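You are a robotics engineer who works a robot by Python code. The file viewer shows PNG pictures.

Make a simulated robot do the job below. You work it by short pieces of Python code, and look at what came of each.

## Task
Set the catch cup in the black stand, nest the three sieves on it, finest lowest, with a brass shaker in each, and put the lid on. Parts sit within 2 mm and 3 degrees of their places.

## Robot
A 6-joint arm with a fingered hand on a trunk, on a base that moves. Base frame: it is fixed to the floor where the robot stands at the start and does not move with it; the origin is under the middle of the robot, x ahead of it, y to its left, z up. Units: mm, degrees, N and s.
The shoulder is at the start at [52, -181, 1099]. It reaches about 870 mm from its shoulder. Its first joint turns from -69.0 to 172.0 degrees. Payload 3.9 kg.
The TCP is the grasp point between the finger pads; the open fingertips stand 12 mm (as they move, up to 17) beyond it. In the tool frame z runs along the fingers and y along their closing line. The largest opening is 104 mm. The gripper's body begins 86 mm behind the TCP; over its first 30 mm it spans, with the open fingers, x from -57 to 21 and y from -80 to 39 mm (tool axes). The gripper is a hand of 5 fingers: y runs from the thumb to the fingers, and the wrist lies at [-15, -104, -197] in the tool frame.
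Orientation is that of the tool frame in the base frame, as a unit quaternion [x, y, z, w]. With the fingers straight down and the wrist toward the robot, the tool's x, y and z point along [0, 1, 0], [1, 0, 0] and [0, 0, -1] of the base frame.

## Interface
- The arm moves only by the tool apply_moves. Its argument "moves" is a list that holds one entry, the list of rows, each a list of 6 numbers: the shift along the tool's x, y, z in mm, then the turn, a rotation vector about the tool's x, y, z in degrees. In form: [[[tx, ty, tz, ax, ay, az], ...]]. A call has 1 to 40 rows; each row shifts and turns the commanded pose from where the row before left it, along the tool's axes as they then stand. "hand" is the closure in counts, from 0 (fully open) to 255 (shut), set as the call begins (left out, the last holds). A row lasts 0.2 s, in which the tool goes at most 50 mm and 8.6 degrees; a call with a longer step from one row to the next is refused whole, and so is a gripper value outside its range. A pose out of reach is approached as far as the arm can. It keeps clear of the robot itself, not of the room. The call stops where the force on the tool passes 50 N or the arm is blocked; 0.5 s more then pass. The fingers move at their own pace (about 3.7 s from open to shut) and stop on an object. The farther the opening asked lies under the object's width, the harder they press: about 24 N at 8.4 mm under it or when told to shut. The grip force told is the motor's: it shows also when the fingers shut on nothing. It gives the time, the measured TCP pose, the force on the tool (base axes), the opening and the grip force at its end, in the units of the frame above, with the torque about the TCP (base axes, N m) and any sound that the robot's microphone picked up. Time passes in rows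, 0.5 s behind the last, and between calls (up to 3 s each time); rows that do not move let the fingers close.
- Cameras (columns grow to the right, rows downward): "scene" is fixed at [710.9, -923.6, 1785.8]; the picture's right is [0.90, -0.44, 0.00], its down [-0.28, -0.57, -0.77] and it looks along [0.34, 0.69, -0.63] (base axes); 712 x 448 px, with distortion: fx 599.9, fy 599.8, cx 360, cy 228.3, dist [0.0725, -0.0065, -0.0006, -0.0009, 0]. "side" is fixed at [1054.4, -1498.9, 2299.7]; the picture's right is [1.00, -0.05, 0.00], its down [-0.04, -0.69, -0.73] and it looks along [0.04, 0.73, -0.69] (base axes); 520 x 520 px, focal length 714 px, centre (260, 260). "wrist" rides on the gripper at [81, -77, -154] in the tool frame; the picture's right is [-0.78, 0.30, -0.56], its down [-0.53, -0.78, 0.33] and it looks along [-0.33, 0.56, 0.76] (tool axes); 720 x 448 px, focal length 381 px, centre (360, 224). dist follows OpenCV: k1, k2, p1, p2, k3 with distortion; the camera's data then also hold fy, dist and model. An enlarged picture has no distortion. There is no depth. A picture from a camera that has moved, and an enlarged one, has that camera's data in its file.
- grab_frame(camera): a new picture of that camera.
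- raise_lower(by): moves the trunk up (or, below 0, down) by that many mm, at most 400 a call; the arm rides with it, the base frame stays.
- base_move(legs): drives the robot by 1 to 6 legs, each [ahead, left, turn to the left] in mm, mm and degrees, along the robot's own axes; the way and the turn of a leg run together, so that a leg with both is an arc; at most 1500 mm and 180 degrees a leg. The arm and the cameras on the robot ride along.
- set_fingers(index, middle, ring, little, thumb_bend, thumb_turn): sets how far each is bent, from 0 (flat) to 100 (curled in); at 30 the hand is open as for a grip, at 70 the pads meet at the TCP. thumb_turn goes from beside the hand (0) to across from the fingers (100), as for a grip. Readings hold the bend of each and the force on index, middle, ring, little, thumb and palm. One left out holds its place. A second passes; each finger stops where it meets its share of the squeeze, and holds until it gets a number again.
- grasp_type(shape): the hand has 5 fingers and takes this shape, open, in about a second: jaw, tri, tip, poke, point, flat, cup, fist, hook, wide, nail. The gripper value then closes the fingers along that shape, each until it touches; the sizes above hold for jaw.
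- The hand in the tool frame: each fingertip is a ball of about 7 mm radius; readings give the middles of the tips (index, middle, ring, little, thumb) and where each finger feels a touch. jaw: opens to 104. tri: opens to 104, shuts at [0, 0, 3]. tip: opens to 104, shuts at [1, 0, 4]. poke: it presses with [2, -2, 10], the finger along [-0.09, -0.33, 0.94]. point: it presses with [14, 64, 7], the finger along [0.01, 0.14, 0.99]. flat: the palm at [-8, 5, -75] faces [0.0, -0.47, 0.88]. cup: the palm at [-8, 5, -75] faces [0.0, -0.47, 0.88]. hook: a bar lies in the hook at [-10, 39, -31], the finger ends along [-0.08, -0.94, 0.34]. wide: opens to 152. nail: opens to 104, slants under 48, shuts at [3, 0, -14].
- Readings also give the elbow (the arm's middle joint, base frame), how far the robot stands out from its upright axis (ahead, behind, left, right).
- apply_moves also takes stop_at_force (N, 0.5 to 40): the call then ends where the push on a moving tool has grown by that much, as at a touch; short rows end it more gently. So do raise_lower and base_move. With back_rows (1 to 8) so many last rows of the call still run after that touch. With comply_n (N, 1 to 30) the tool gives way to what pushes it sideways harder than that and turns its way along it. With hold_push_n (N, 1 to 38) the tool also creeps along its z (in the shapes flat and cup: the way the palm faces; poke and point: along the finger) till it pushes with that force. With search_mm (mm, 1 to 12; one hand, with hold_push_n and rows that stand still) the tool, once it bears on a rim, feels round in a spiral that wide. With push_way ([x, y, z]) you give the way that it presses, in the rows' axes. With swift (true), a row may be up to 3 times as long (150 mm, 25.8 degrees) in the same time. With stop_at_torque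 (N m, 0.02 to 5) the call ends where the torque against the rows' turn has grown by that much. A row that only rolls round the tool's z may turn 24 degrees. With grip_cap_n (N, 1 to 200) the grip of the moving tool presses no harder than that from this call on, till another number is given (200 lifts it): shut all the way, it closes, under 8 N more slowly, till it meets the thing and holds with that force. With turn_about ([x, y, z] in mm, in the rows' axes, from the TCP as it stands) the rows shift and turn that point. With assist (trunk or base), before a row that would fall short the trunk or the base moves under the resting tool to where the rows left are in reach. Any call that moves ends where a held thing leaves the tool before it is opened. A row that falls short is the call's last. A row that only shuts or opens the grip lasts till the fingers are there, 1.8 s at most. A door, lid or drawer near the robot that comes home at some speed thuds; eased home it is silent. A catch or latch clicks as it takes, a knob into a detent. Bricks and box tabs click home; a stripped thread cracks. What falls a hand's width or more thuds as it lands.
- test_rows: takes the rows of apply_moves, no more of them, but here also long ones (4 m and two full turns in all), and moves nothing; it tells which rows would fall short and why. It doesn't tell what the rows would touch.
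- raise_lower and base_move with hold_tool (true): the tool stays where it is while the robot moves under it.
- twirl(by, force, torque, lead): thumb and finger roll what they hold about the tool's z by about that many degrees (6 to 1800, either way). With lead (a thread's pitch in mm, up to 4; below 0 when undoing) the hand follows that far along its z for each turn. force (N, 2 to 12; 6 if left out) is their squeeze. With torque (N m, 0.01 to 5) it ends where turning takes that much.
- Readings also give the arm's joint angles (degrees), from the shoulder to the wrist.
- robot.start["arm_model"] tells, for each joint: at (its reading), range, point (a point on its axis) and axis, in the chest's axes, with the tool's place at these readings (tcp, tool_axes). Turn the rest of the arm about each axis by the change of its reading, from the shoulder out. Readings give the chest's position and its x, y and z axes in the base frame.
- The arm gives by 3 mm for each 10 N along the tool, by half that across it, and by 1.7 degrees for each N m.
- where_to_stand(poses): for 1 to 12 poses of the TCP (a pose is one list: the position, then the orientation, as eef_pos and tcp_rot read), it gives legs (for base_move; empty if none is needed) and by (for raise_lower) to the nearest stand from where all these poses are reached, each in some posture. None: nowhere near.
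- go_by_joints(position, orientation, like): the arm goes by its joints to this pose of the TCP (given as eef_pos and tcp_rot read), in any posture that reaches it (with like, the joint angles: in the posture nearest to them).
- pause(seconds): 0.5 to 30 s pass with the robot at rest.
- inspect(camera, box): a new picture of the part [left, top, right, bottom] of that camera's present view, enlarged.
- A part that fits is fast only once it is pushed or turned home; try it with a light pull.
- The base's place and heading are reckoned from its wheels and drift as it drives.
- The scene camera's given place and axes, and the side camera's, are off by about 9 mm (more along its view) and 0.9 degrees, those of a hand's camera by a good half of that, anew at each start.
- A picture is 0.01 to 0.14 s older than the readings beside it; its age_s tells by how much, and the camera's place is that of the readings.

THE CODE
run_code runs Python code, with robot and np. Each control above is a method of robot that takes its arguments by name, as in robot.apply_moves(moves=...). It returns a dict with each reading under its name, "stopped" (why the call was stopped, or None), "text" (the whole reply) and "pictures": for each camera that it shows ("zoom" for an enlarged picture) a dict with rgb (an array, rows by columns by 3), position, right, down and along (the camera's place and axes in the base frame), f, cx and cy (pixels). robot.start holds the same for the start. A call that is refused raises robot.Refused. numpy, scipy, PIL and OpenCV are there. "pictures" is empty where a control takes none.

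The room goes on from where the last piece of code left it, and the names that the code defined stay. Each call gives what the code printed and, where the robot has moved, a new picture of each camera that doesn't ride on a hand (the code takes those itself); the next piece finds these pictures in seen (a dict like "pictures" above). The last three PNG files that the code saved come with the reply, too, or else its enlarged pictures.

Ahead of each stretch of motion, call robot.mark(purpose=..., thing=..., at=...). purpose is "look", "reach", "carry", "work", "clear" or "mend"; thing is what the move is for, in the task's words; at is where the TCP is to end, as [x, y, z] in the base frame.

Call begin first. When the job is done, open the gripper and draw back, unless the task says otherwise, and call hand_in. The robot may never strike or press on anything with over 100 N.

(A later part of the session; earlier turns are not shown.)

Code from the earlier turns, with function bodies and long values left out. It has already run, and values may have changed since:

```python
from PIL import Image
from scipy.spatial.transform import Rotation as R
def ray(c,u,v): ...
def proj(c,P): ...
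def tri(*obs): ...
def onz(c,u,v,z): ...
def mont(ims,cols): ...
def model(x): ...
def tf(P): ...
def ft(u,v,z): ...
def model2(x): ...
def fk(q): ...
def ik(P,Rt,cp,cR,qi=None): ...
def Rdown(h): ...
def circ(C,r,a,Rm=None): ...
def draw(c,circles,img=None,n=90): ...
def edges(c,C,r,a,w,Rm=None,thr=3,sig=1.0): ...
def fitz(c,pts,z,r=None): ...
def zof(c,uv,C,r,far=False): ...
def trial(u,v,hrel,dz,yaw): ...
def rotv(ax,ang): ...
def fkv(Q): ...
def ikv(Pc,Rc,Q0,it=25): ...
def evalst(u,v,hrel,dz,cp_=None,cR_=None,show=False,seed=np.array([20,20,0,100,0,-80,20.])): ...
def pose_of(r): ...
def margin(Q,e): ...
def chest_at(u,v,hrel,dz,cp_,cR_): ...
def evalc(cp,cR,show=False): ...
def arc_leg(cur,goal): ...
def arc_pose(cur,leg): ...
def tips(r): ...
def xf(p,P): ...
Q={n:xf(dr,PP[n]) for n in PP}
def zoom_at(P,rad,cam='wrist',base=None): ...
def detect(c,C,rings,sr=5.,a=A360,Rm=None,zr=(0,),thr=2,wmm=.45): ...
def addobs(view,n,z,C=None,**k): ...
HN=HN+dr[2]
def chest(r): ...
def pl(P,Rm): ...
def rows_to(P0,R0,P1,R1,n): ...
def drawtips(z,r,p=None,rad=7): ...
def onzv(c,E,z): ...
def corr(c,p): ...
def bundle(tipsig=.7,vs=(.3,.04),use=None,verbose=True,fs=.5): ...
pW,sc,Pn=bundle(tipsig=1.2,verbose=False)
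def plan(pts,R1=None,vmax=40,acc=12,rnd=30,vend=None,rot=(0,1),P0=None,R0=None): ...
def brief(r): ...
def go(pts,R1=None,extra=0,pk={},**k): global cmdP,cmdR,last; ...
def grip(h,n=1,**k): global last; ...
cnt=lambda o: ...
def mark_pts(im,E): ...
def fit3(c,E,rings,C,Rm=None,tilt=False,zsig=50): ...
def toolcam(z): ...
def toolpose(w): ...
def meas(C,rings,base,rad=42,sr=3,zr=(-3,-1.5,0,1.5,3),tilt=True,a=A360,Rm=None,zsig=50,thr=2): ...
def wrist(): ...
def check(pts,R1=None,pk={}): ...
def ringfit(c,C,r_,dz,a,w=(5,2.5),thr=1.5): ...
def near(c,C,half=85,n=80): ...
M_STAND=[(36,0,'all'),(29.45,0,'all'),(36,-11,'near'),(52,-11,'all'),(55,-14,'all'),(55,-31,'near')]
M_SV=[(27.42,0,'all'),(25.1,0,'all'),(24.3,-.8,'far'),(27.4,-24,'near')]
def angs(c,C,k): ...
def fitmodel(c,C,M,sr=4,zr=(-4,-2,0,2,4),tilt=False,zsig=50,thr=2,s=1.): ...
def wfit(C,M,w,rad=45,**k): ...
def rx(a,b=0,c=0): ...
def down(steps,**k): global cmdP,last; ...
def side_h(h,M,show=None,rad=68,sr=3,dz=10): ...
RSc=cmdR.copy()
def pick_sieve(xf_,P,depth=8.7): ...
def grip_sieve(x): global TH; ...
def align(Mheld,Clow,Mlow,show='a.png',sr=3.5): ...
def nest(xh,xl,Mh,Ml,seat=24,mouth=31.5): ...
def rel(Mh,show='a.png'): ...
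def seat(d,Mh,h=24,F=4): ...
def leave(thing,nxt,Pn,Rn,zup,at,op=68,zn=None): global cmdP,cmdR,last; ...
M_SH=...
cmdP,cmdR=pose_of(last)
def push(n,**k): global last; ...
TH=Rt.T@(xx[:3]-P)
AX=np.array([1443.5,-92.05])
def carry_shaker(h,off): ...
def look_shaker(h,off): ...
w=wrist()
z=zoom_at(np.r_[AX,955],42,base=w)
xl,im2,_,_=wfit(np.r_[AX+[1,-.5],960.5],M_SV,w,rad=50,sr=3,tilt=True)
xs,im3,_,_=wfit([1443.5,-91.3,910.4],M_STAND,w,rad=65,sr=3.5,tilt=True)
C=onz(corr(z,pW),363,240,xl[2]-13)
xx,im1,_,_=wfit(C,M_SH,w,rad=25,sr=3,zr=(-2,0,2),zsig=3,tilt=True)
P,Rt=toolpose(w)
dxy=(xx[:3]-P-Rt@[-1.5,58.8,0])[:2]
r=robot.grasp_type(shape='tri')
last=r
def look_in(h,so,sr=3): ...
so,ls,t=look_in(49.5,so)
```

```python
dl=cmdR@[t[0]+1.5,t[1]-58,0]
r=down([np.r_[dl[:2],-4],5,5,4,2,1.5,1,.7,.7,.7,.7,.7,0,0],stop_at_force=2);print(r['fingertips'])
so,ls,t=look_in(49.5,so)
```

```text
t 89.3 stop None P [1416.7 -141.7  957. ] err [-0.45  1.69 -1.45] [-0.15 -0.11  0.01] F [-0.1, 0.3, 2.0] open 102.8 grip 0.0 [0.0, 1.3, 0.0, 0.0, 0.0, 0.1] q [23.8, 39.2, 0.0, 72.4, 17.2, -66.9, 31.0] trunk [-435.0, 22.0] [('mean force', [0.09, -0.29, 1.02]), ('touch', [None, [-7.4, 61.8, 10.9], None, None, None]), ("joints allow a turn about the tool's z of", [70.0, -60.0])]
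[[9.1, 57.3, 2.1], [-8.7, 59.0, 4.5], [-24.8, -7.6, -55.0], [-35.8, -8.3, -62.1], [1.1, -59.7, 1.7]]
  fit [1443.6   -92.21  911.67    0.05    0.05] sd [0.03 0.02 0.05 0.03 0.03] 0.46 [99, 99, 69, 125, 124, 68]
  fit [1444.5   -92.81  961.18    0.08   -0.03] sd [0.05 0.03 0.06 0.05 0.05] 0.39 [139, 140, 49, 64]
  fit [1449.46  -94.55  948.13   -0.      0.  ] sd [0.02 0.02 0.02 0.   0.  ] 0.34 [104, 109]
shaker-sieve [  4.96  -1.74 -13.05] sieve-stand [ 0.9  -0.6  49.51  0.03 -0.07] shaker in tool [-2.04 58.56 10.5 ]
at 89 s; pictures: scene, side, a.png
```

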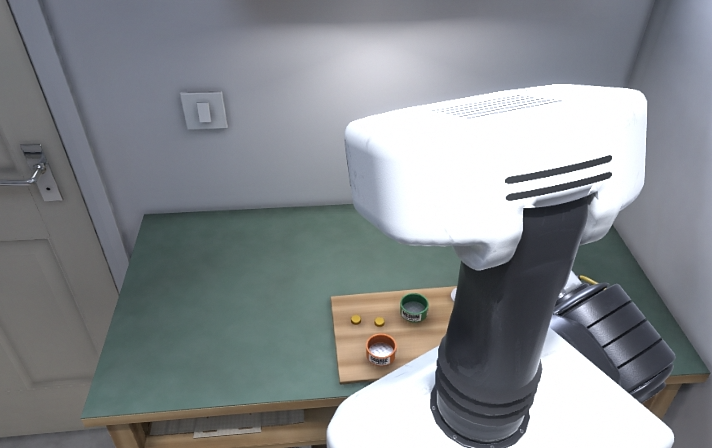

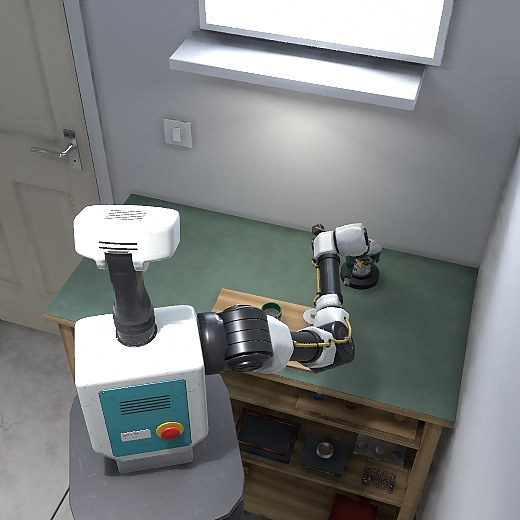

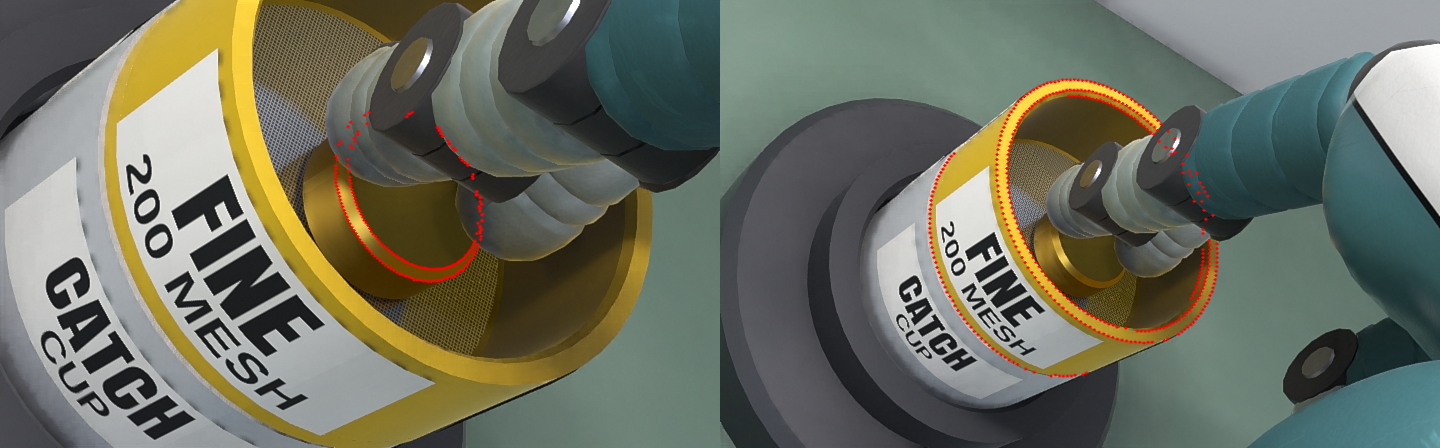

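```python
dd=-so[:2]*1.05
r=down([np.r_[dd*f,0] for f in (.2,.3,.3,.2)])
so,ls,t=look_in(49.5,so*.4,sr=4)
```

```text
t 90.4 stop None P [1413.2 -142.1  958.7] err [ 1.26 -0.55  0.25] [-0.07 -0.25 -0.1 ] F [-0.5, 0.3, 2.3] open 102.9 grip 0.0 [0.0, 1.7, 0.1, 0.1, 0.0, 0.0] q [23.8, 38.6, 0.0, 73.0, 16.4, -67.4, 31.4] trunk [-435.0, 22.0] [('touch', [None, [-10.3, 62.4, 12.0], None, None, None]), ("joints allow a turn about the tool's z of", [70.0, -60.0])]
  fit [1444.51  -92.22  910.31   -0.02   -0.1 ] sd [0.03 0.02 0.05 0.03 0.03] 0.46 [98, 97, 69, 126, 129, 68]
  fit [1445.26  -92.73  959.71   -0.02   -0.08] sd [0.05 0.03 0.05 0.05 0.05] 0.39 [133, 132, 44, 66]
  fit [1449.97  -94.59  946.66    0.      0.  ] sd [0.03 0.02 0.02 0.   0.  ] 0.27 [84, 89]
shaker-sieve [  4.72  -1.86 -13.05] sieve-stand [ 0.75 -0.51 49.41 -0.    0.02] shaker in tool [-6.47 60.16 11.01]
at 90 s; pictures: scene, side, a.png
```

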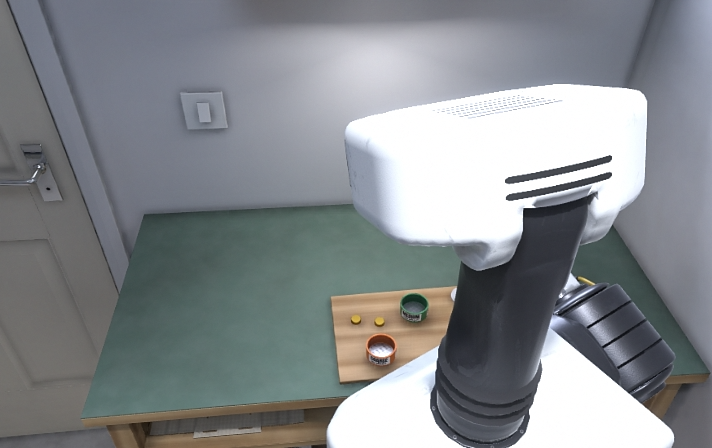

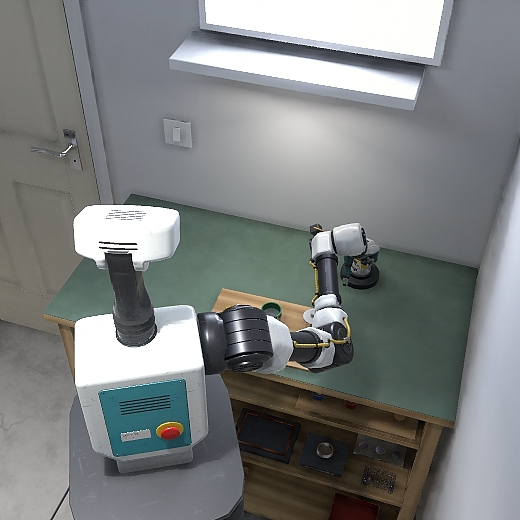

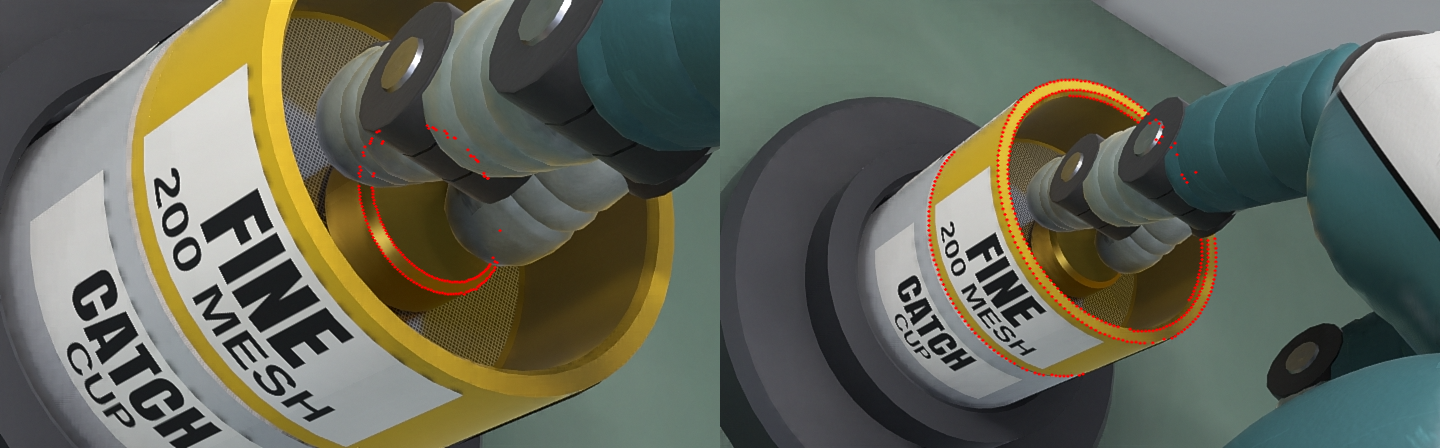

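```python
def run_poses(Ps,Rs,test=True,**k):
    global cmdP,cmdR,last
    rows=[];Pc,Rc=cmdP,cmdR
    for p,Rn in zip(Ps,Rs):
        rows.append([float(a) for a in np.r_[Rc.T@(p-Pc),np.degrees(R.from_matrix(Rc.T@Rn).as_rotvec())]]);Pc,Rc=p,Rn
    if test:
        t=robot.test_rows(moves=[rows])['text'].split('\n')[0];print(t)
        if not t.startswith('every'): return None
    r=robot.apply_moves(moves=[rows],**k);last=r;cmdP,cmdR=np.array(Ps[-1]),Rs[-1];brief(r);return r
TM=np.array([-8.6,59,4.4])
tip0=cmdP+cmdR@TM
u_=so[:2]/np.linalg.norm(so[:2])
disc=cmdP+cmdR@t
tip1=np.r_[disc[:2]+u_*7.5,tip0[2]+4]
Ps=[];Rs=[]
for f,g,dz in [(0,0,3),(.12,0,5),(.3,.1,6),(.5,.3,6),(.7,.5,6),(.88,.8,5),(1,1,4)]:
    Rn=cmdR@R.from_rotvec(np.radians([-22*f,0,0])).as_matrix();tp=np.r_[(tip0+(tip1-tip0)*g)[:2],tip0[2]+dz]
    Ps.append(tp-Rn@TM);Rs.append(Rn)
print('finger dir',Rs[-1][:,2],'thumb',Ps[-1]+Rs[-1]@[0,-59,2])
r=run_poses(Ps,Rs)
so,ls,t=look_in(49.5,so)
print('disc top rel. to tip centre',cmdR@(t-TM),r['fingertips'])
```

```text
finger dir [ 0.2   0.32 -0.92] thumb [1390.07 -184.9   915.69]
every row is in reach
t 92.3 stop None P [1418.3 -137.8  939.5] err [-0.94  1.93 -0.55] [0.02 0.06 0.02] F [-0.3, -0.8, -0.3] open 102.9 grip 0.0 [0.0, 0.1, 0.0, 0.0, 0.1, 0.0] q [8.9, 36.8, 0.0, 76.8, -7.1, -41.8, 52.8] trunk [-435.0, 22.0] [("joints allow a turn about the tool's z of", [110.0, -100.0])]
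  fit [1443.7   -92.05  911.37    0.1     0.24] sd [0.03 0.02 0.03 0.02 0.02] 0.49 [111, 103, 67, 113, 127, 68]
  fit [1444.45  -92.78  960.72    0.18    0.23] sd [0.07 0.04 0.04 0.02 0.03] 0.47 [134, 134, 40, 70]
  fit [1449.05  -94.68  947.67    0.      0.  ] sd [0.04 0.03 0.02 0.   0.  ] 0.48 [95, 48]
shaker-sieve [  4.6   -1.9  -13.05] sieve-stand [ 0.75 -0.73 49.35  0.07 -0.01] shaker in tool [-2.06 53.55 12.74]
disc top rel. to tip centre [-6.52  2.   -9.77] [[9.1, 57.3, 2.1], [-8.7, 59.0, 4.5], [-24.8, -7.6, -55.0], [-35.8, -8.3, -62.1], [1.1, -59.7, 1.7]]
at 92 s; pictures: scene, side, a.png
```

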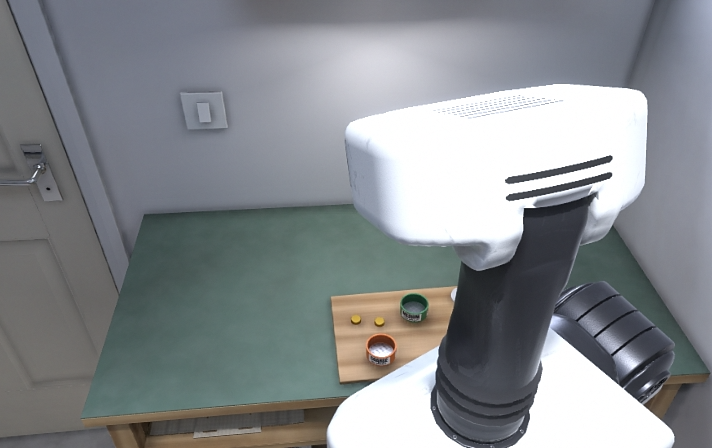

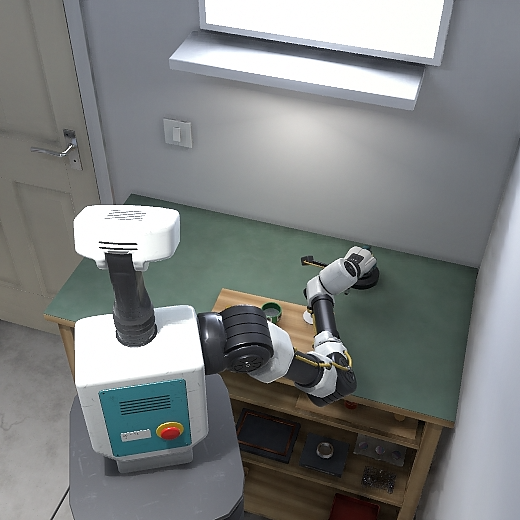

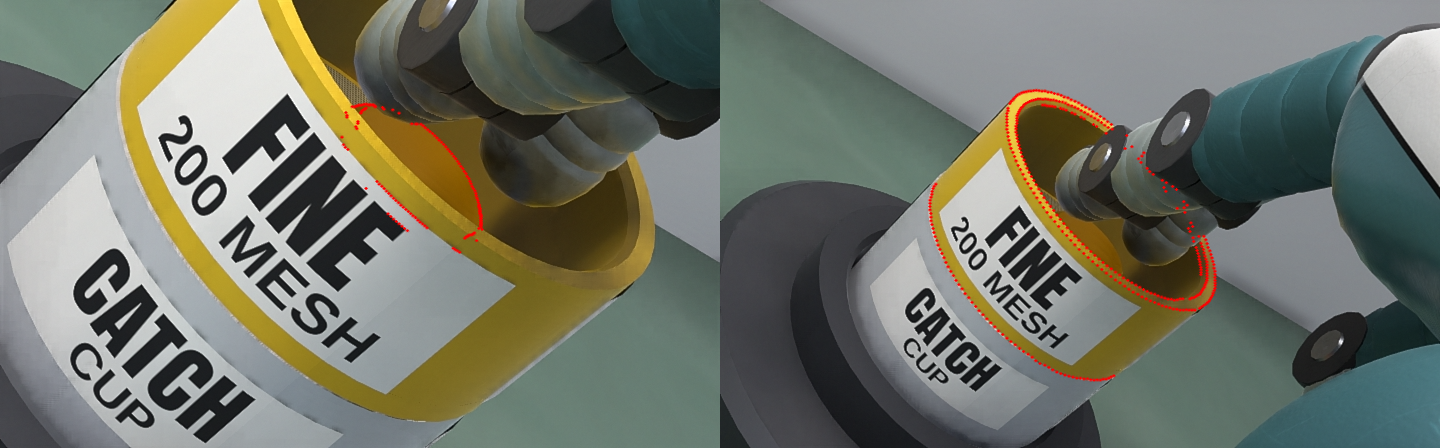

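```python
r=down([1.5,1.2,1,.7,.5,0,0],stop_at_force=2.5)
if r['finger forces'][1]>.5:
    dd=-so[:2]*1.05
    r=down([np.r_[dd*f,0] for f in (.2,.3,.3,.2)])
so,ls,t=look_in(49.5,so*.4,sr=4);print('disc top rel. to tip centre',cmdR@(t-TM))
```

```text
t 93.9 stop None P [1418.2 -139.8  934.5] err [-1.04 -0.07 -0.65] [0.02 0.06 0.02] F [1.2, -0.2, 0.7] open 102.9 grip 0.0 [0.2, 0.3, 0.1, 0.1, 0.0, 0.0] q [9.1, 36.4, 0.0, 75.9, -7.7, -41.0, 53.0] trunk [-435.0, 22.0] [('mean force', [0.06, -0.07, 0.19]), ('touch', [None, [-9.2, 54.6, 9.7], None, None, None]), ("joints allow a turn about the tool's z of", [110.0, -100.0])]
  fit [1443.67  -91.51  911.09    0.18    0.15] sd [0.03 0.02 0.03 0.02 0.02] 0.48 [113, 104, 65, 121, 120, 66]
  fit [1444.42  -92.18  960.33    0.15    0.18] sd [0.07 0.05 0.04 0.02 0.03] 0.5 [131, 132, 37, 67]
  fit [1447.95  -91.98  947.28    0.     -0.  ] sd [0.05 0.04 0.02 0.   0.  ] 0.72 [84, 62]
shaker-sieve [  3.53   0.2  -13.05] sieve-stand [ 0.75 -0.67 49.24 -0.02  0.04] shaker in tool [ 0.36 56.04  9.13]
disc top rel. to tip centre [-8.05  4.08 -5.47]
at 94 s; pictures: scene, side, a.png
```

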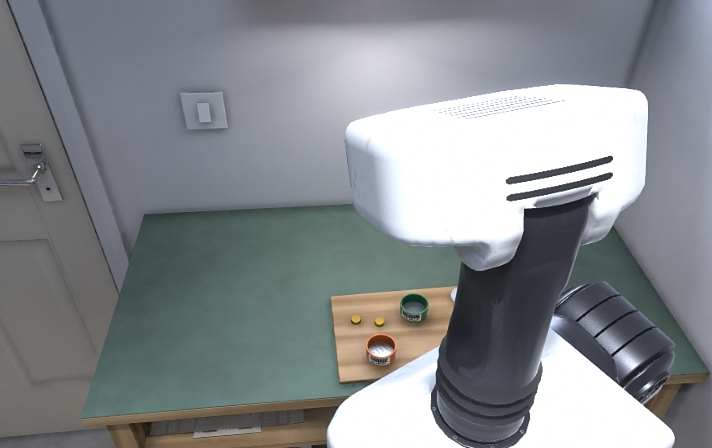

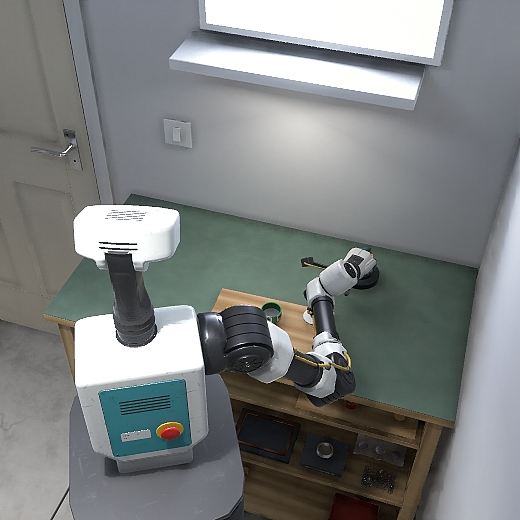

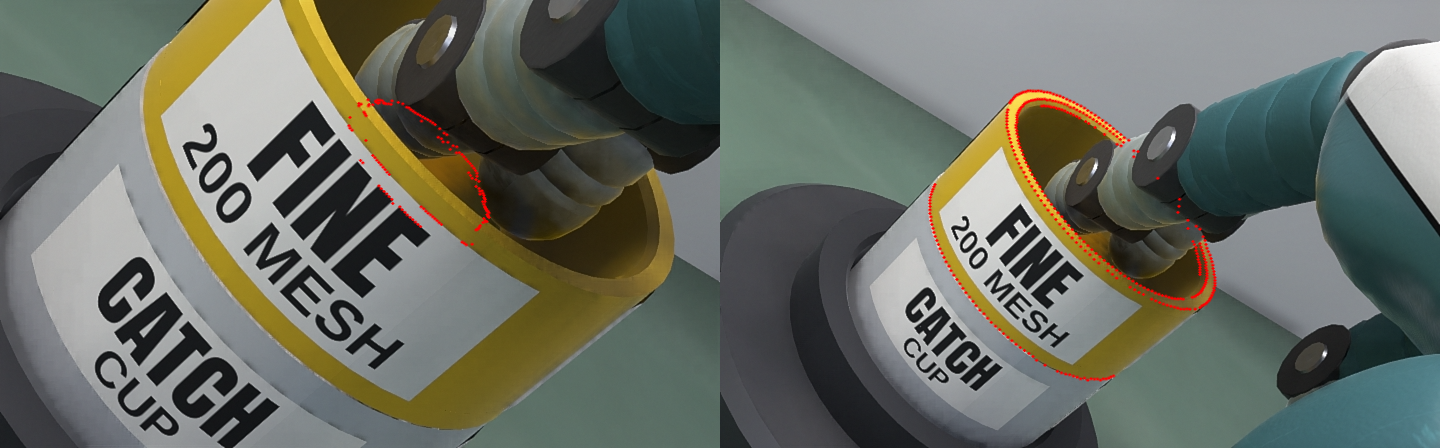

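```python
dd=np.array([-5.2,2.1])
r=down([.7]+[np.r_[dd*f,0] for f in (.2,.3,.3,.2)])
tip0=cmdP+cmdR@TM;Ps=[];Rs=[]
for f,dz in [(0,3),(.05,8),(.25,16),(.55,24),(.85,31),(1,35)]:
    Rn=cmdR@R.from_rotvec(np.radians([22*f,0,0])).as_matrix();Ps.append(tip0+[0,0,dz]-Rn@TM);Rs.append(Rn)
robot.mark(purpose='clear',thing='brass shaker',at=[float(a) for a in Ps[-1]])
r=run_poses(Ps,Rs)
so,ls,t=look_in(49.5,np.array([2,-1,0]),sr=5)
```

```text
t 95.4 stop None P [1414.  -138.4  933.3] err [-0.04 -0.77 -1.15] [-0.14 -0.08 -0.25] F [0.7, 0.6, 1.5] open 103.3 grip 0.1 [0.3, 1.4, 0.0, 0.1, 0.0, 0.1] q [9.5, 35.6, 0.0, 75.6, -8.6, -41.0, 53.1] trunk [-435.0, 22.0] [('touch', [[6.2, 56.2, 8.8], [-8.1, 59.4, 10.2], None, None, None]), ("joints allow a turn about the tool's z of", [110.0, -100.0])]
every row is in reach
t 97.1 stop None P [1412.9 -140.1  990.5] err [ 0.34 -0.07 -1.35] [-0.34  0.07 -0.1 ] F [0.5, -0.5, 0.1] open 101.6 grip 0.0 [0.0, 0.0, 0.0, 0.0, 0.0, 0.0] q [25.4, 40.5, 0.0, 76.1, 18.2, -72.1, 31.3] trunk [-435.0, 22.0] [("joints allow a turn about the tool's z of", [80.0, -70.0])]
  fit [1443.7   -91.65  909.53    0.1     0.01] sd [0.03 0.02 0.05 0.03 0.03] 0.46 [111, 95, 68, 124, 132, 68]
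  fit [1444.19  -92.24  959.23    0.14    0.05] sd [0.05 0.03 0.07 0.06 0.05] 0.38 [145, 150, 64, 60]
  fit [1447.33  -93.44  946.18    0.     -0.  ] sd [0.02 0.01 0.02 0.   0.  ] 0.26 [141, 156]
shaker-sieve [  3.14  -1.2  -13.05] sieve-stand [ 0.49 -0.59 49.7   0.04  0.04] shaker in tool [-4.08 57.56 42.95]
at 97 s; pictures: scene, side, a.png
```

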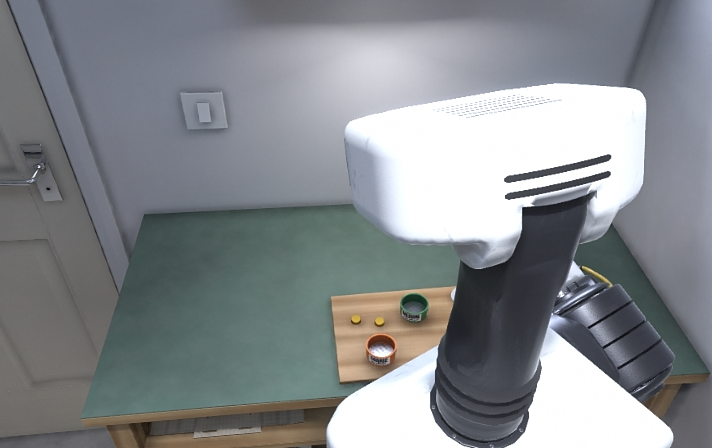

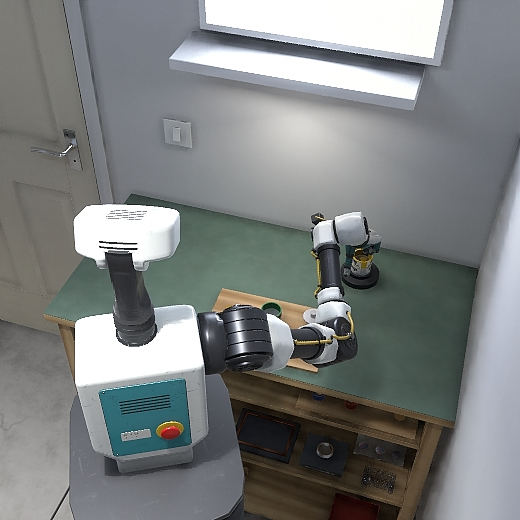

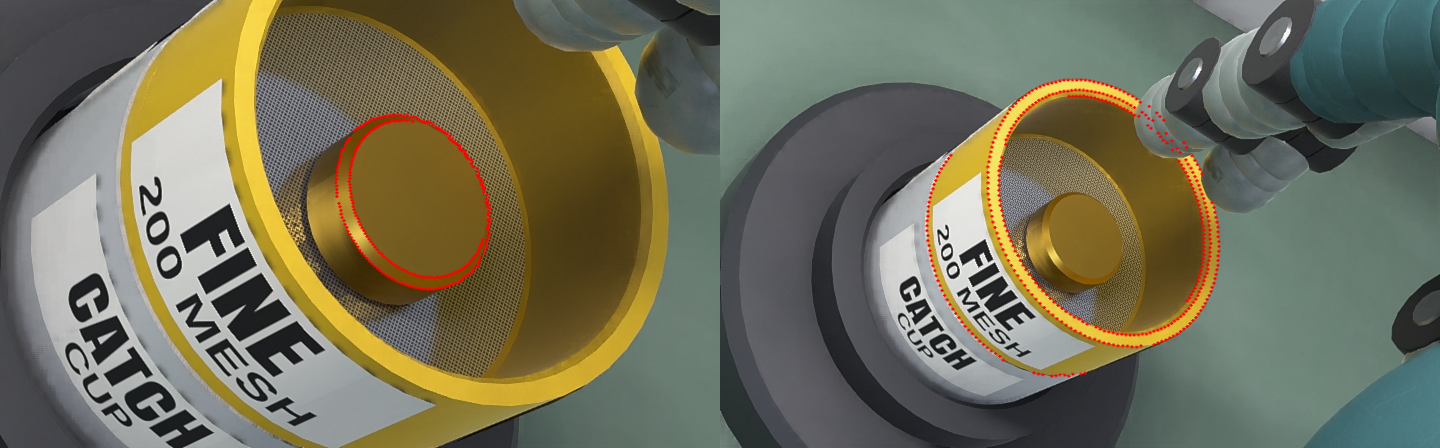

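```python
robot.mark(purpose='mend',thing='brass shaker',at=[1418,-146,958])
dl=cmdR@(t-[3.3,60,14])
r=go([cmdP+dl*[1,1,.5],cmdP+dl],pk=dict(vmax=8,acc=4))
so,ls,t=look_in(49.5,so,sr=1.5)
dl=cmdR@(t-[4.7,60,11.8]);print(dl)
if np.linalg.norm(dl[:2])<3.5:
    u_=-so[:2]/np.linalg.norm(so[:2])
    r=down([dl*[.6,.6,.2],dl*[.4,.4,.4],dl*[0,0,.4],np.r_[u_*.2,-1],np.r_[u_*.6,-1],np.r_[u_*1,-.3],np.r_[u_*1,0],np.r_[u_*.8,0]],stop_at_force=3)
    so,ls,t=look_in(49.5,so*.5,sr=3)
```

```text
t 98.7 stop None P [1418.  -145.2  961.7] err [ 0.5   0.65 -1.17] [-0.15 -0.11 -0.21] F [0.2, -0.2, -0.1] open 101.6 grip 0.0 [0.0, 0.0, 0.0, 0.0, 0.0, 0.0] q [23.1, 39.9, 0.0, 73.8, 17.8, -67.7, 31.7] trunk [-435.0, 22.0] [("joints allow a turn about the tool's z of", [70.0, -60.0])]
  fit [1443.87  -91.68  911.57    0.08   -0.05] sd [0.03 0.02 0.05 0.03 0.03] 0.46 [92, 91, 69, 121, 132, 68]
  fit [1444.4   -92.22  961.06    0.04   -0.07] sd [0.05 0.03 0.06 0.05 0.05] 0.39 [133, 133, 45, 67]
  fit [1447.53  -93.44  948.01   -0.     -0.  ] sd [0.02 0.02 0.02 0.   0.  ] 0.28 [140, 134]
shaker-sieve [  3.14  -1.22 -13.05] sieve-stand [ 0.53 -0.53 49.5  -0.03 -0.02] shaker in tool [ 2.79 59.84 14.3 ]
[ 1.52 -1.15 -2.51]
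t 100.6 stop None P [1416.6 -144.2  956.9] err [ 0.93  1.5  -1.16] [-0.15 -0.11 -0.21] F [-0.3, 0.6, 0.8] open 101.6 grip 0.1 [0.0, 0.0, 0.0, 0.0, 0.1, 0.1] q [23.0, 39.4, 0.0, 73.4, 17.3, -67.2, 31.7] trunk [-435.0, 22.0] [("joints allow a turn about the tool's z of", [70.0, -70.0])]
  fit [1443.96  -91.36  911.26    0.03    0.01] sd [0.03 0.02 0.05 0.03 0.03] 0.46 [90, 87, 67, 126, 131, 70]
  fit [1443.36  -91.53  960.78    0.1    -0.08] sd [0.05 0.03 0.06 0.05 0.05] 0.38 [130, 133, 43, 64]
  fit [1444.99  -91.85  947.73   -0.     -0.  ] sd [0.02 0.02 0.02 0.   0.  ] 0.3 [122, 131]
shaker-sieve [  1.64  -0.32 -13.05] sieve-stand [-0.6  -0.16 49.53  0.07 -0.1 ] shaker in tool [ 3.78 60.38  9.62]
at 101 s; pictures: scene, side, a.png
```

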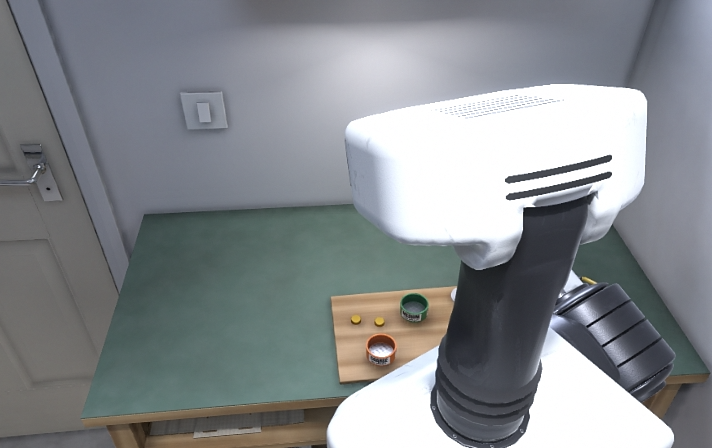

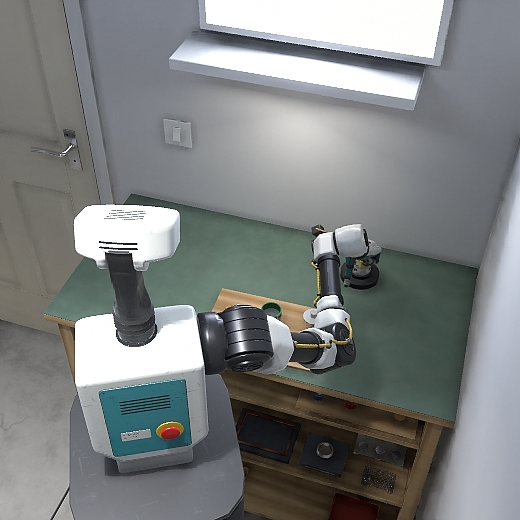

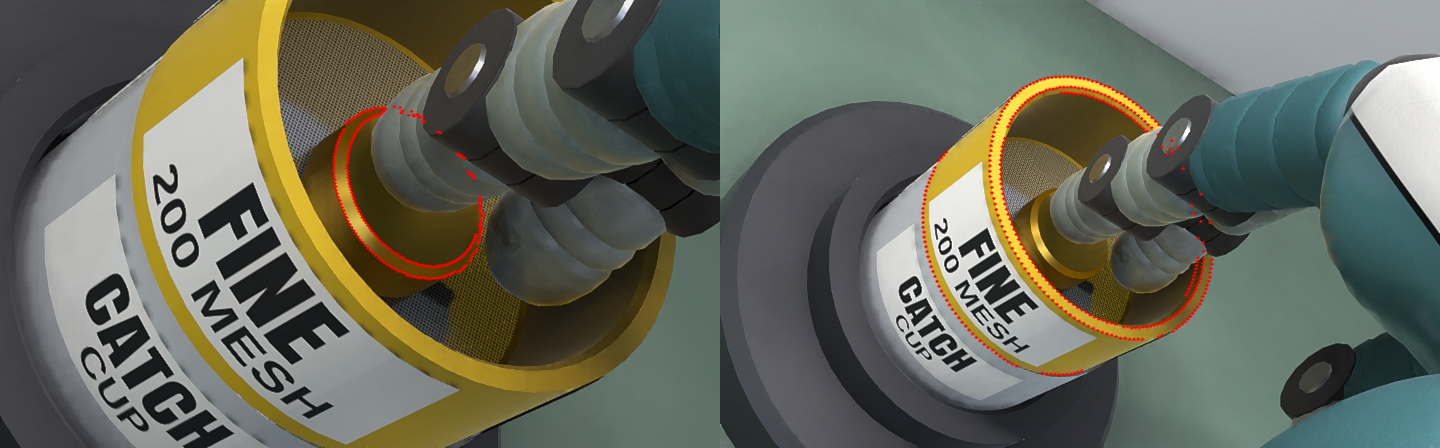

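```python
r=down([np.array([-.5,.1,0]),np.array([-.5,.1,0])])
so,ls,t=look_in(49.5,so,sr=2)
LS=ls[:3].copy()
def travel(Pn,Rn,zup,zn=None,**k):
    pts=[np.r_[cmdP[:2],zup],np.r_[Pn[:2],Pn[2]+30 if zn is None else zn],Pn];pk=dict(rnd=[(14,50),(60,25)],rot=(.14,.88),vmax=42,acc=11)
    if not check(pts,Rn,pk): return None
    return go(pts,Rn,pk=pk,**k)
RM=rx(-.1,-.1)@Rdown(HN+10);Pm=np.r_[Q['medium'][:2]+[.5,.5],950]
if np.linalg.norm(so[:2])<1.8:
    robot.mark(purpose='reach',thing='medium sieve',at=[float(Pm[0]),float(Pm[1]),911])
    r=travel(Pm,RM,1000)
    w=wrist();P,Rt=toolpose(w);print('cam tcp',P)
    xf_,im1,E1,z1_=wfit(Q['medium'],M_SV,w,tilt=True,sr=4);print('rel',xf_[:3]-P)
    Image.fromarray(mont([w['rgb'],im1],2)).save('a.png')
    side_h(48.8,M_SV,'b.png',dz=20,rad=72)
```

```text
t 101.3 stop None P [1414.6 -144.9  958.4] err [-0.07  0.6   0.34] [-0.15 -0.11 -0.21] F [0.7, 0.8, -0.1] open 101.6 grip 0.0 [0.0, 0.0, 0.1, 0.0, 0.0, 0.0] q [23.1, 39.2, 0.0, 73.4, 17.1, -67.3, 31.7] trunk [-435.0, 22.0] [("joints allow a turn about the tool's z of", [80.0, -70.0])]
  fit [1443.91  -91.98  911.26   -0.02    0.03] sd [0.03 0.02 0.05 0.03 0.03] 0.46 [91, 92, 68, 125, 131, 68]
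  fit [1443.19  -92.13  960.86    0.02   -0.04] sd [0.05 0.03 0.06 0.05 0.05] 0.4 [134, 130, 44, 65]
  fit [1443.78  -92.03  947.8    -0.      0.  ] sd [0.02 0.02 0.02 0.   0.  ] 0.28 [121, 125]
shaker-sieve [  0.6    0.1  -13.05] sieve-stand [-0.73 -0.15 49.59  0.04 -0.07] shaker in tool [ 3.82 60.36  9.51]
11 rows; margin [20. 20. 19. 19. 20. 22. 24. 27. 22. 19. 19.] max dq 8.8 every row is in reach
t 103.9 stop None P [1178.4 -243.   949.8] err [-0.43 -0.56 -0.2 ] [-0.24  0.14 -0.08] F [-1.1, 0.6, -0.3] open 101.6 grip 0.2 [0.0, 0.1, 0.0, 0.0, 0.0, 0.0] q [3.2, 17.6, 0.0, 115.4, 3.1, -84.2, 24.9] trunk [-435.0, 22.0] [("joints allow a turn about the tool's z of", [80.0, -120.0])]
cam tcp [1177.74 -242.89  949.1 ]
  fit [1178.37 -241.95  919.54   -0.07    0.03] sd [0.03 0.02 0.06 0.08 0.07] 0.38 [155, 129, 70, 58]
rel [  0.63   0.94 -29.56]
  fit [1420.75  -88.43  918.2    -0.     -0.  ] sd [0.01 0.02 0.01 0.   0.  ] 0.55 [111, 95, 68, 117, 130, 47]
  fit [1420.44  -88.43  966.61    0.     -0.  ] sd [0.01 0.02 0.01 0.   0.  ] 0.53 [160, 150, 70, 66]
side offset at h 48.8 [-0.31  0.01 48.8 ]
at 104 s; pictures: scene, side, a.png, b.png
```

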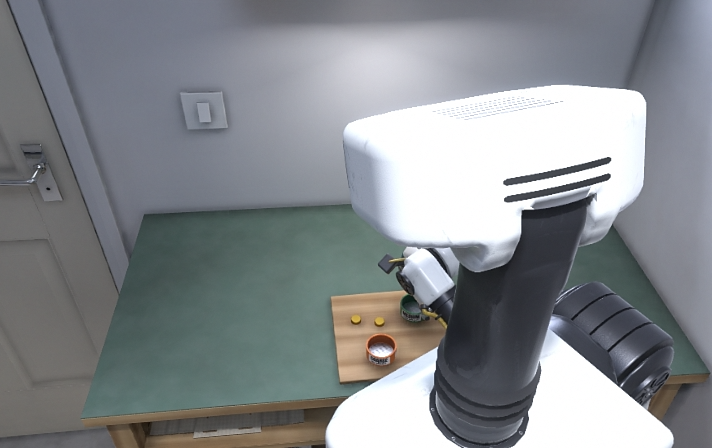

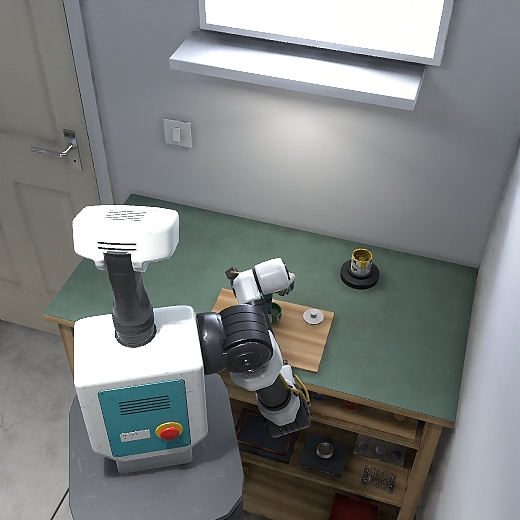

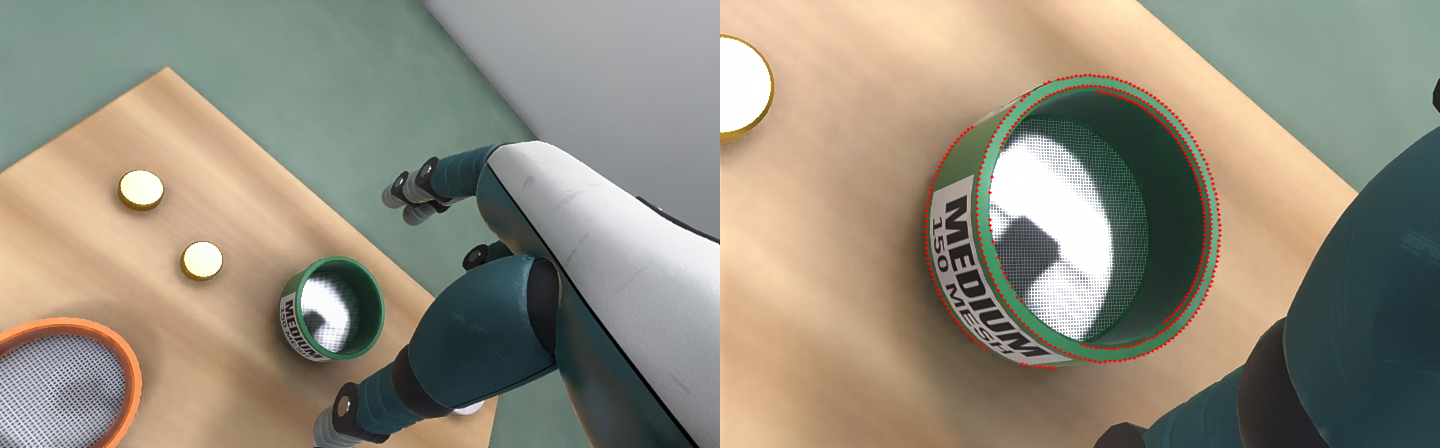

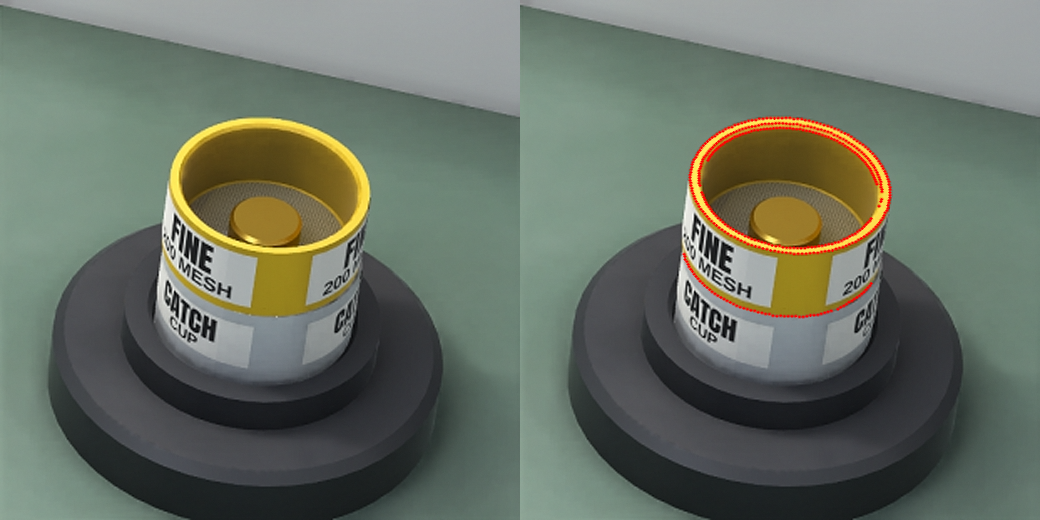

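```python
def pick_sieve(xf_,P,depth=8.7):
    d=xf_[:3]-P-[0,0,depth]-cmdR@[0,-.1,0]
    r=go([cmdP+d*[1,1,.5],cmdP+d],hand=cnt(68),pk=dict(vmax=10,acc=5))
    w=wrist();P,Rt=toolpose(w)
    x,im,E,_=wfit(xf_[:3],M_SV,w,tilt=True,sr=3.5);t=Rt.T@(x[:3]-P);print('in tool',t);Image.fromarray(im).save('a.png')
    return x,np.linalg.norm(t[:2])<2.5 and abs(x[3:]).max()<.7 and len(E[0])>120
def carry_part(name,M,h):
    xy=AX+LS[:2]*.6-(RSc@TH)[:2];z=911.6+LS[2]+h+TH[2]
    pts=[np.r_[cmdP[:2]+[3,3],968],np.r_[xy,z+22],np.r_[xy,z]];pk=dict(rnd=[(22,40),(60,15)],rot=(.1,.85),vmax=38,acc=8)
    if not check(pts,RSc,pk): return
    robot.mark(purpose='carry',thing=name,at=[float(xy[0]),float(xy[1]),float(z-15)])
    go(pts,RSc,pk=pk)
    return rel(M)
LS=np.array([-.55,-.05,49.5])
x,ok=pick_sieve(xf_,P)
if ok and grip_sieve(x):
    d,hs=carry_part('medium sieve',M_SV,39)
    side_h(hs[2],M_SV,'b.png',dz=35,rad=80)
```

```text
t 105.3 stop None P [1178.9 -241.8  910.3] err [-0.59 -0.39 -1.44] [-0.24  0.14 -0.08] F [0.2, 0.4, 0.4] open 67.1 grip 0.1 [0.1, 0.1, 0.0, 0.1, 0.0, 0.0] q [1.3, 16.0, 0.0, 110.2, 1.6, -77.1, 24.5] trunk [-435.0, 22.0] [("joints allow a turn about the tool's z of", [90.0, -120.0])]
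  fit [1177.6  -242.69  918.38   -0.13    0.17] sd [0.03 0.02 0.05 0.06 0.06] 0.39 [142, 144, 67, 62]
in tool [ 0.32 -0.72 -8.54]
t 108.4 stop None P [1179.1 -240.4  911.7] err [-0.39  1.01 -0.04] [-0.23  0.25 -0.08] F [0.2, 0.7, 0.6] open 48.0 grip 10.1 [5.0, 4.5, 0.0, 0.1, 9.7, 0.0] q [1.4, 16.0, 0.0, 110.0, 1.5, -77.0, 24.5] trunk [-435.0, 22.0] [('mean force', [-0.01, 0.05, 0.04]), ('touch', [[6.9, 24.1, 3.7], [-8.3, 25.6, 3.8], None, None, [-0.5, -28.0, 2.7]]), ("joints allow a turn about the tool's z of", [90.0, -120.0])]
tips [[9.2, 29.9, 4.5], [-9.0, 30.3, 4.8], [-25.0, -3.4, -65.9], [-36.1, -4.5, -70.8], [0.2, -33.0, 3.0]]
  fit [1178.09 -241.34  918.68   -0.34   -0.02] sd [0.04 0.03 0.06 0.08 0.06] 0.4 [122, 138, 65, 53]
held [-0.01  0.09 -8.9 ]
14 rows; margin [18. 18. 20. 24. 26. 24. 23. 22. 22. 22. 22. 19. 17. 17.] max dq 9.8 every row is in reach
t 112.2 stop None P [1442.7  -92.6  990.3] err [-0.43 -0.52 -0.9 ] [-0.15 -0.11 -0.1 ] F [0.1, 1.1, 0.6] open 48.0 grip 9.6 [5.1, 4.5, 0.1, 0.0, 9.4, 0.0] q [42.4, 36.0, 0.0, 51.9, 13.6, -63.6, 20.3] trunk [-435.0, 22.0] [('touch', [[7.8, 25.1, 3.9], [-7.6, 25.9, 3.3], None, None, [0.1, -27.9, 3.1]]), ("joints allow a turn about the tool's z of", [40.0, -40.0])]
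  fit [1442.89  -92.29  998.13   -0.31   -1.31] sd [0.04 0.02 0.06 0.07 0.05] 0.39 [126, 136, 70, 54]
  fit [1444.27  -92.19  910.53    0.01   -0.03] sd [0.02 0.01 0.05 0.04 0.04] 0.43 [117, 108, 65, 130, 124, 57]
held-stand [-1.38 -0.09 87.6  -0.32 -1.28] held-low [-0.83 -0.04 38.1 ] in tool [ 0.26  0.09 -8.83]
  fit [1420.78  -88.81  918.2    -0.      0.  ] sd [0.01 0.02 0.01 0.   0.  ] 0.55 [117, 96, 67, 88, 139, 38]
  fit [1419.52  -89.33 1005.1     0.     -0.  ] sd [0.03 0.03 0.01 0.   0.  ] 0.78 [90, 76, 34, 41]
side offset at h 87.59817257102065 [-1.28 -0.49 87.6 ]
at 112 s; pictures: scene, side, a.png, b.png
```

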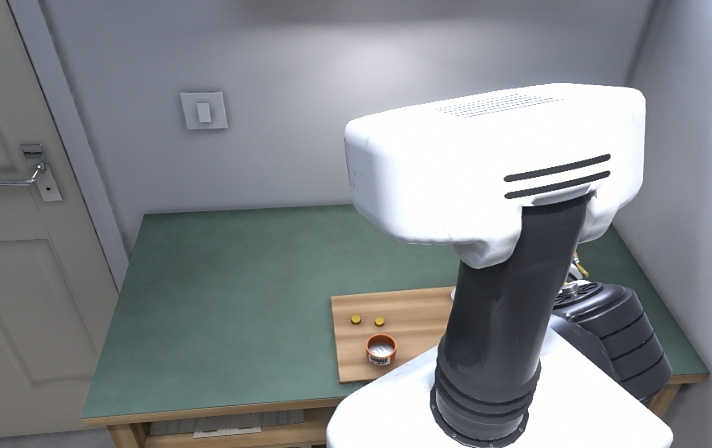

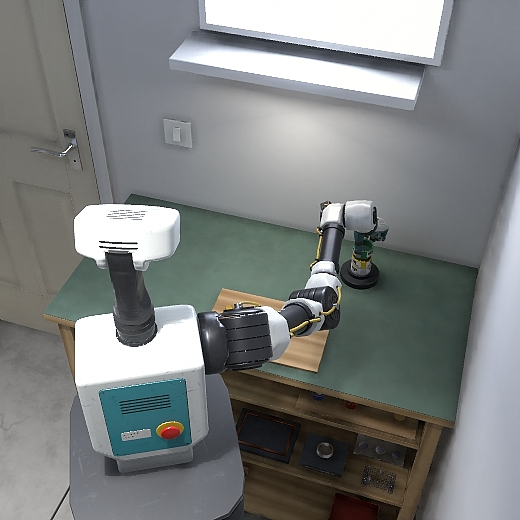

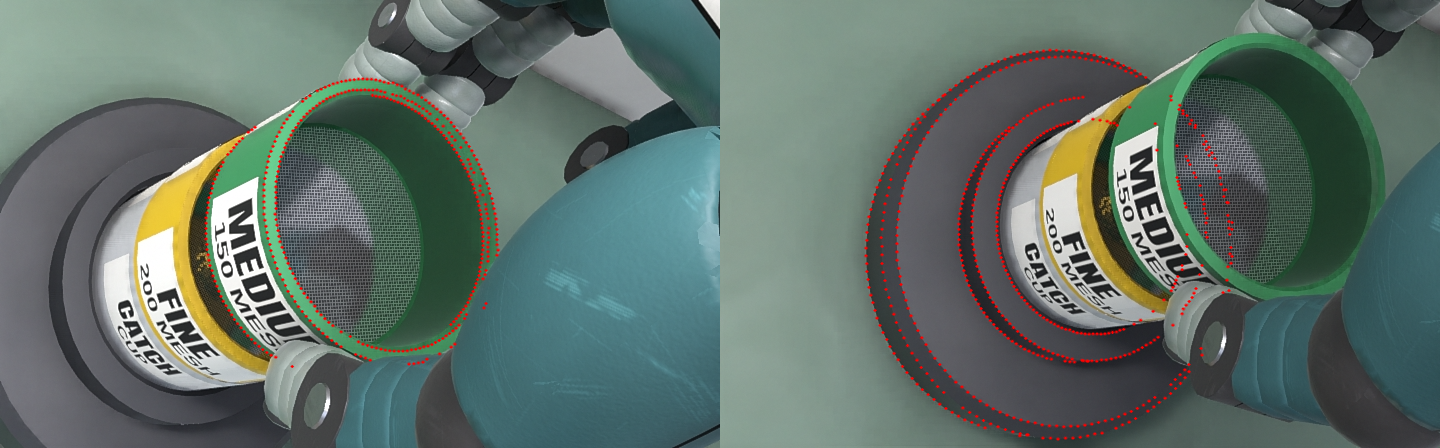

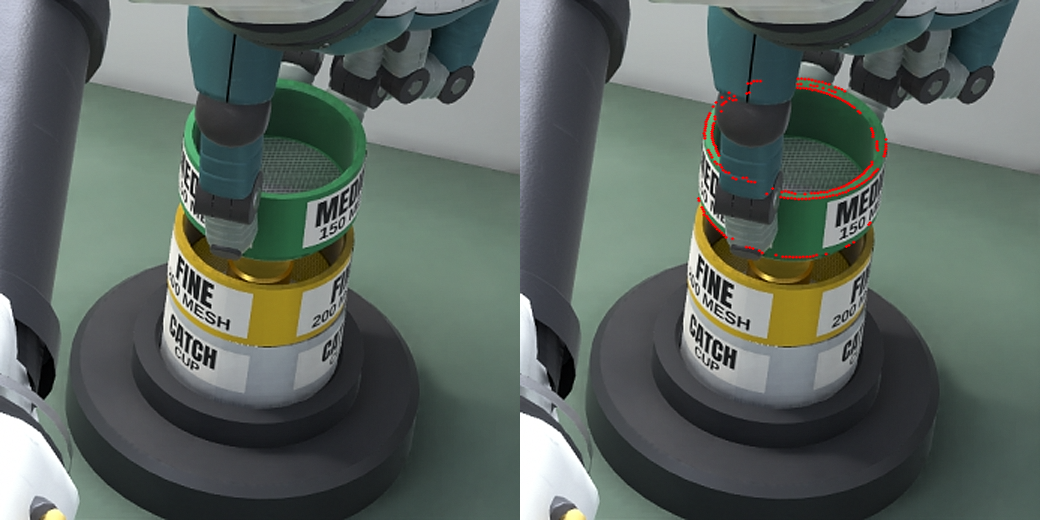

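```python
def seat2(d,hs,M,h=24,bias=(-.4,0),F=4,over=1.7):
    global cmdP
    tilt=hs[3:5];nz=rx(*tilt)[:,2];ax=d+nz*TH[2]
    sh=-ax[:2]-LS[:2]*.45+bias;L=d[2]-h+over
    zs=np.cumsum([2]+[(L-5.5)/4]*4+[1.5,1,1,0,0]);fs=[.35,.8,1,1,1,1,1,1,1,1]
    Ps=[cmdP+np.r_[sh*f,-z] for f,z in zip(fs,zs)];Rs=[rx(*(-tilt*.9*f))@cmdR for f in fs]
    r=run_poses(Ps,Rs,stop_at_force=F)
    if r['stopped']: cmdP[2]=r['eef_pos'][2]
    return rel(M)
d,hs=seat2(d,hs,M_SV)
side_h(72.8,M_SV,'b.png',dz=28,rad=80)
```

```text
every row is in reach
t 114.4 stop None P [1443.3  -91.6  975.5] err [-0.31  0.36  0.1 ] [ 0.09  0.14 -0.1 ] F [0.5, -1.2, 2.0] open 48.0 grip 10.0 [5.0, 4.7, 0.1, 0.0, 9.8, 0.1] q [42.9, 35.7, 0.0, 48.5, 14.9, -60.8, 19.6] trunk [-435.0, 22.0] [('mean force', [0.12, -0.33, 2.02]), ('touch', [[7.1, 25.0, 4.5], [-8.2, 25.6, 4.2], None, None, [-0.4, -27.6, 2.9]]), ("joints allow a turn about the tool's z of", [40.0, -30.0])]
  fit [1442.91  -91.47  985.05   -0.07   -0.05] sd [0.04 0.02 0.06 0.07 0.05] 0.38 [124, 134, 70, 55]
  fit [1442.94  -91.94  911.68   -0.05   -0.05] sd [0.02 0.01 0.05 0.04 0.04] 0.43 [114, 113, 69, 127, 131, 61]
held-stand [-0.03  0.47 73.37 -0.02  0.  ] held-low [ 0.52  0.52 23.87] in tool [ 0.06  0.19 -8.96]
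  fit [1420.76  -88.68  918.2    -0.      0.  ] sd [0.01 0.02 0.01 0.   0.  ] 0.57 [114, 93, 68, 97, 139, 55]
  fit [1421.    -88.19  990.42    0.     -0.  ] sd [0.02 0.02 0.01 0.   0.  ] 0.59 [111, 94, 38, 62]
side offset at h 72.8 [ 0.25  0.49 72.8 ]
at 114 s; pictures: scene, side, a.png, b.png
```

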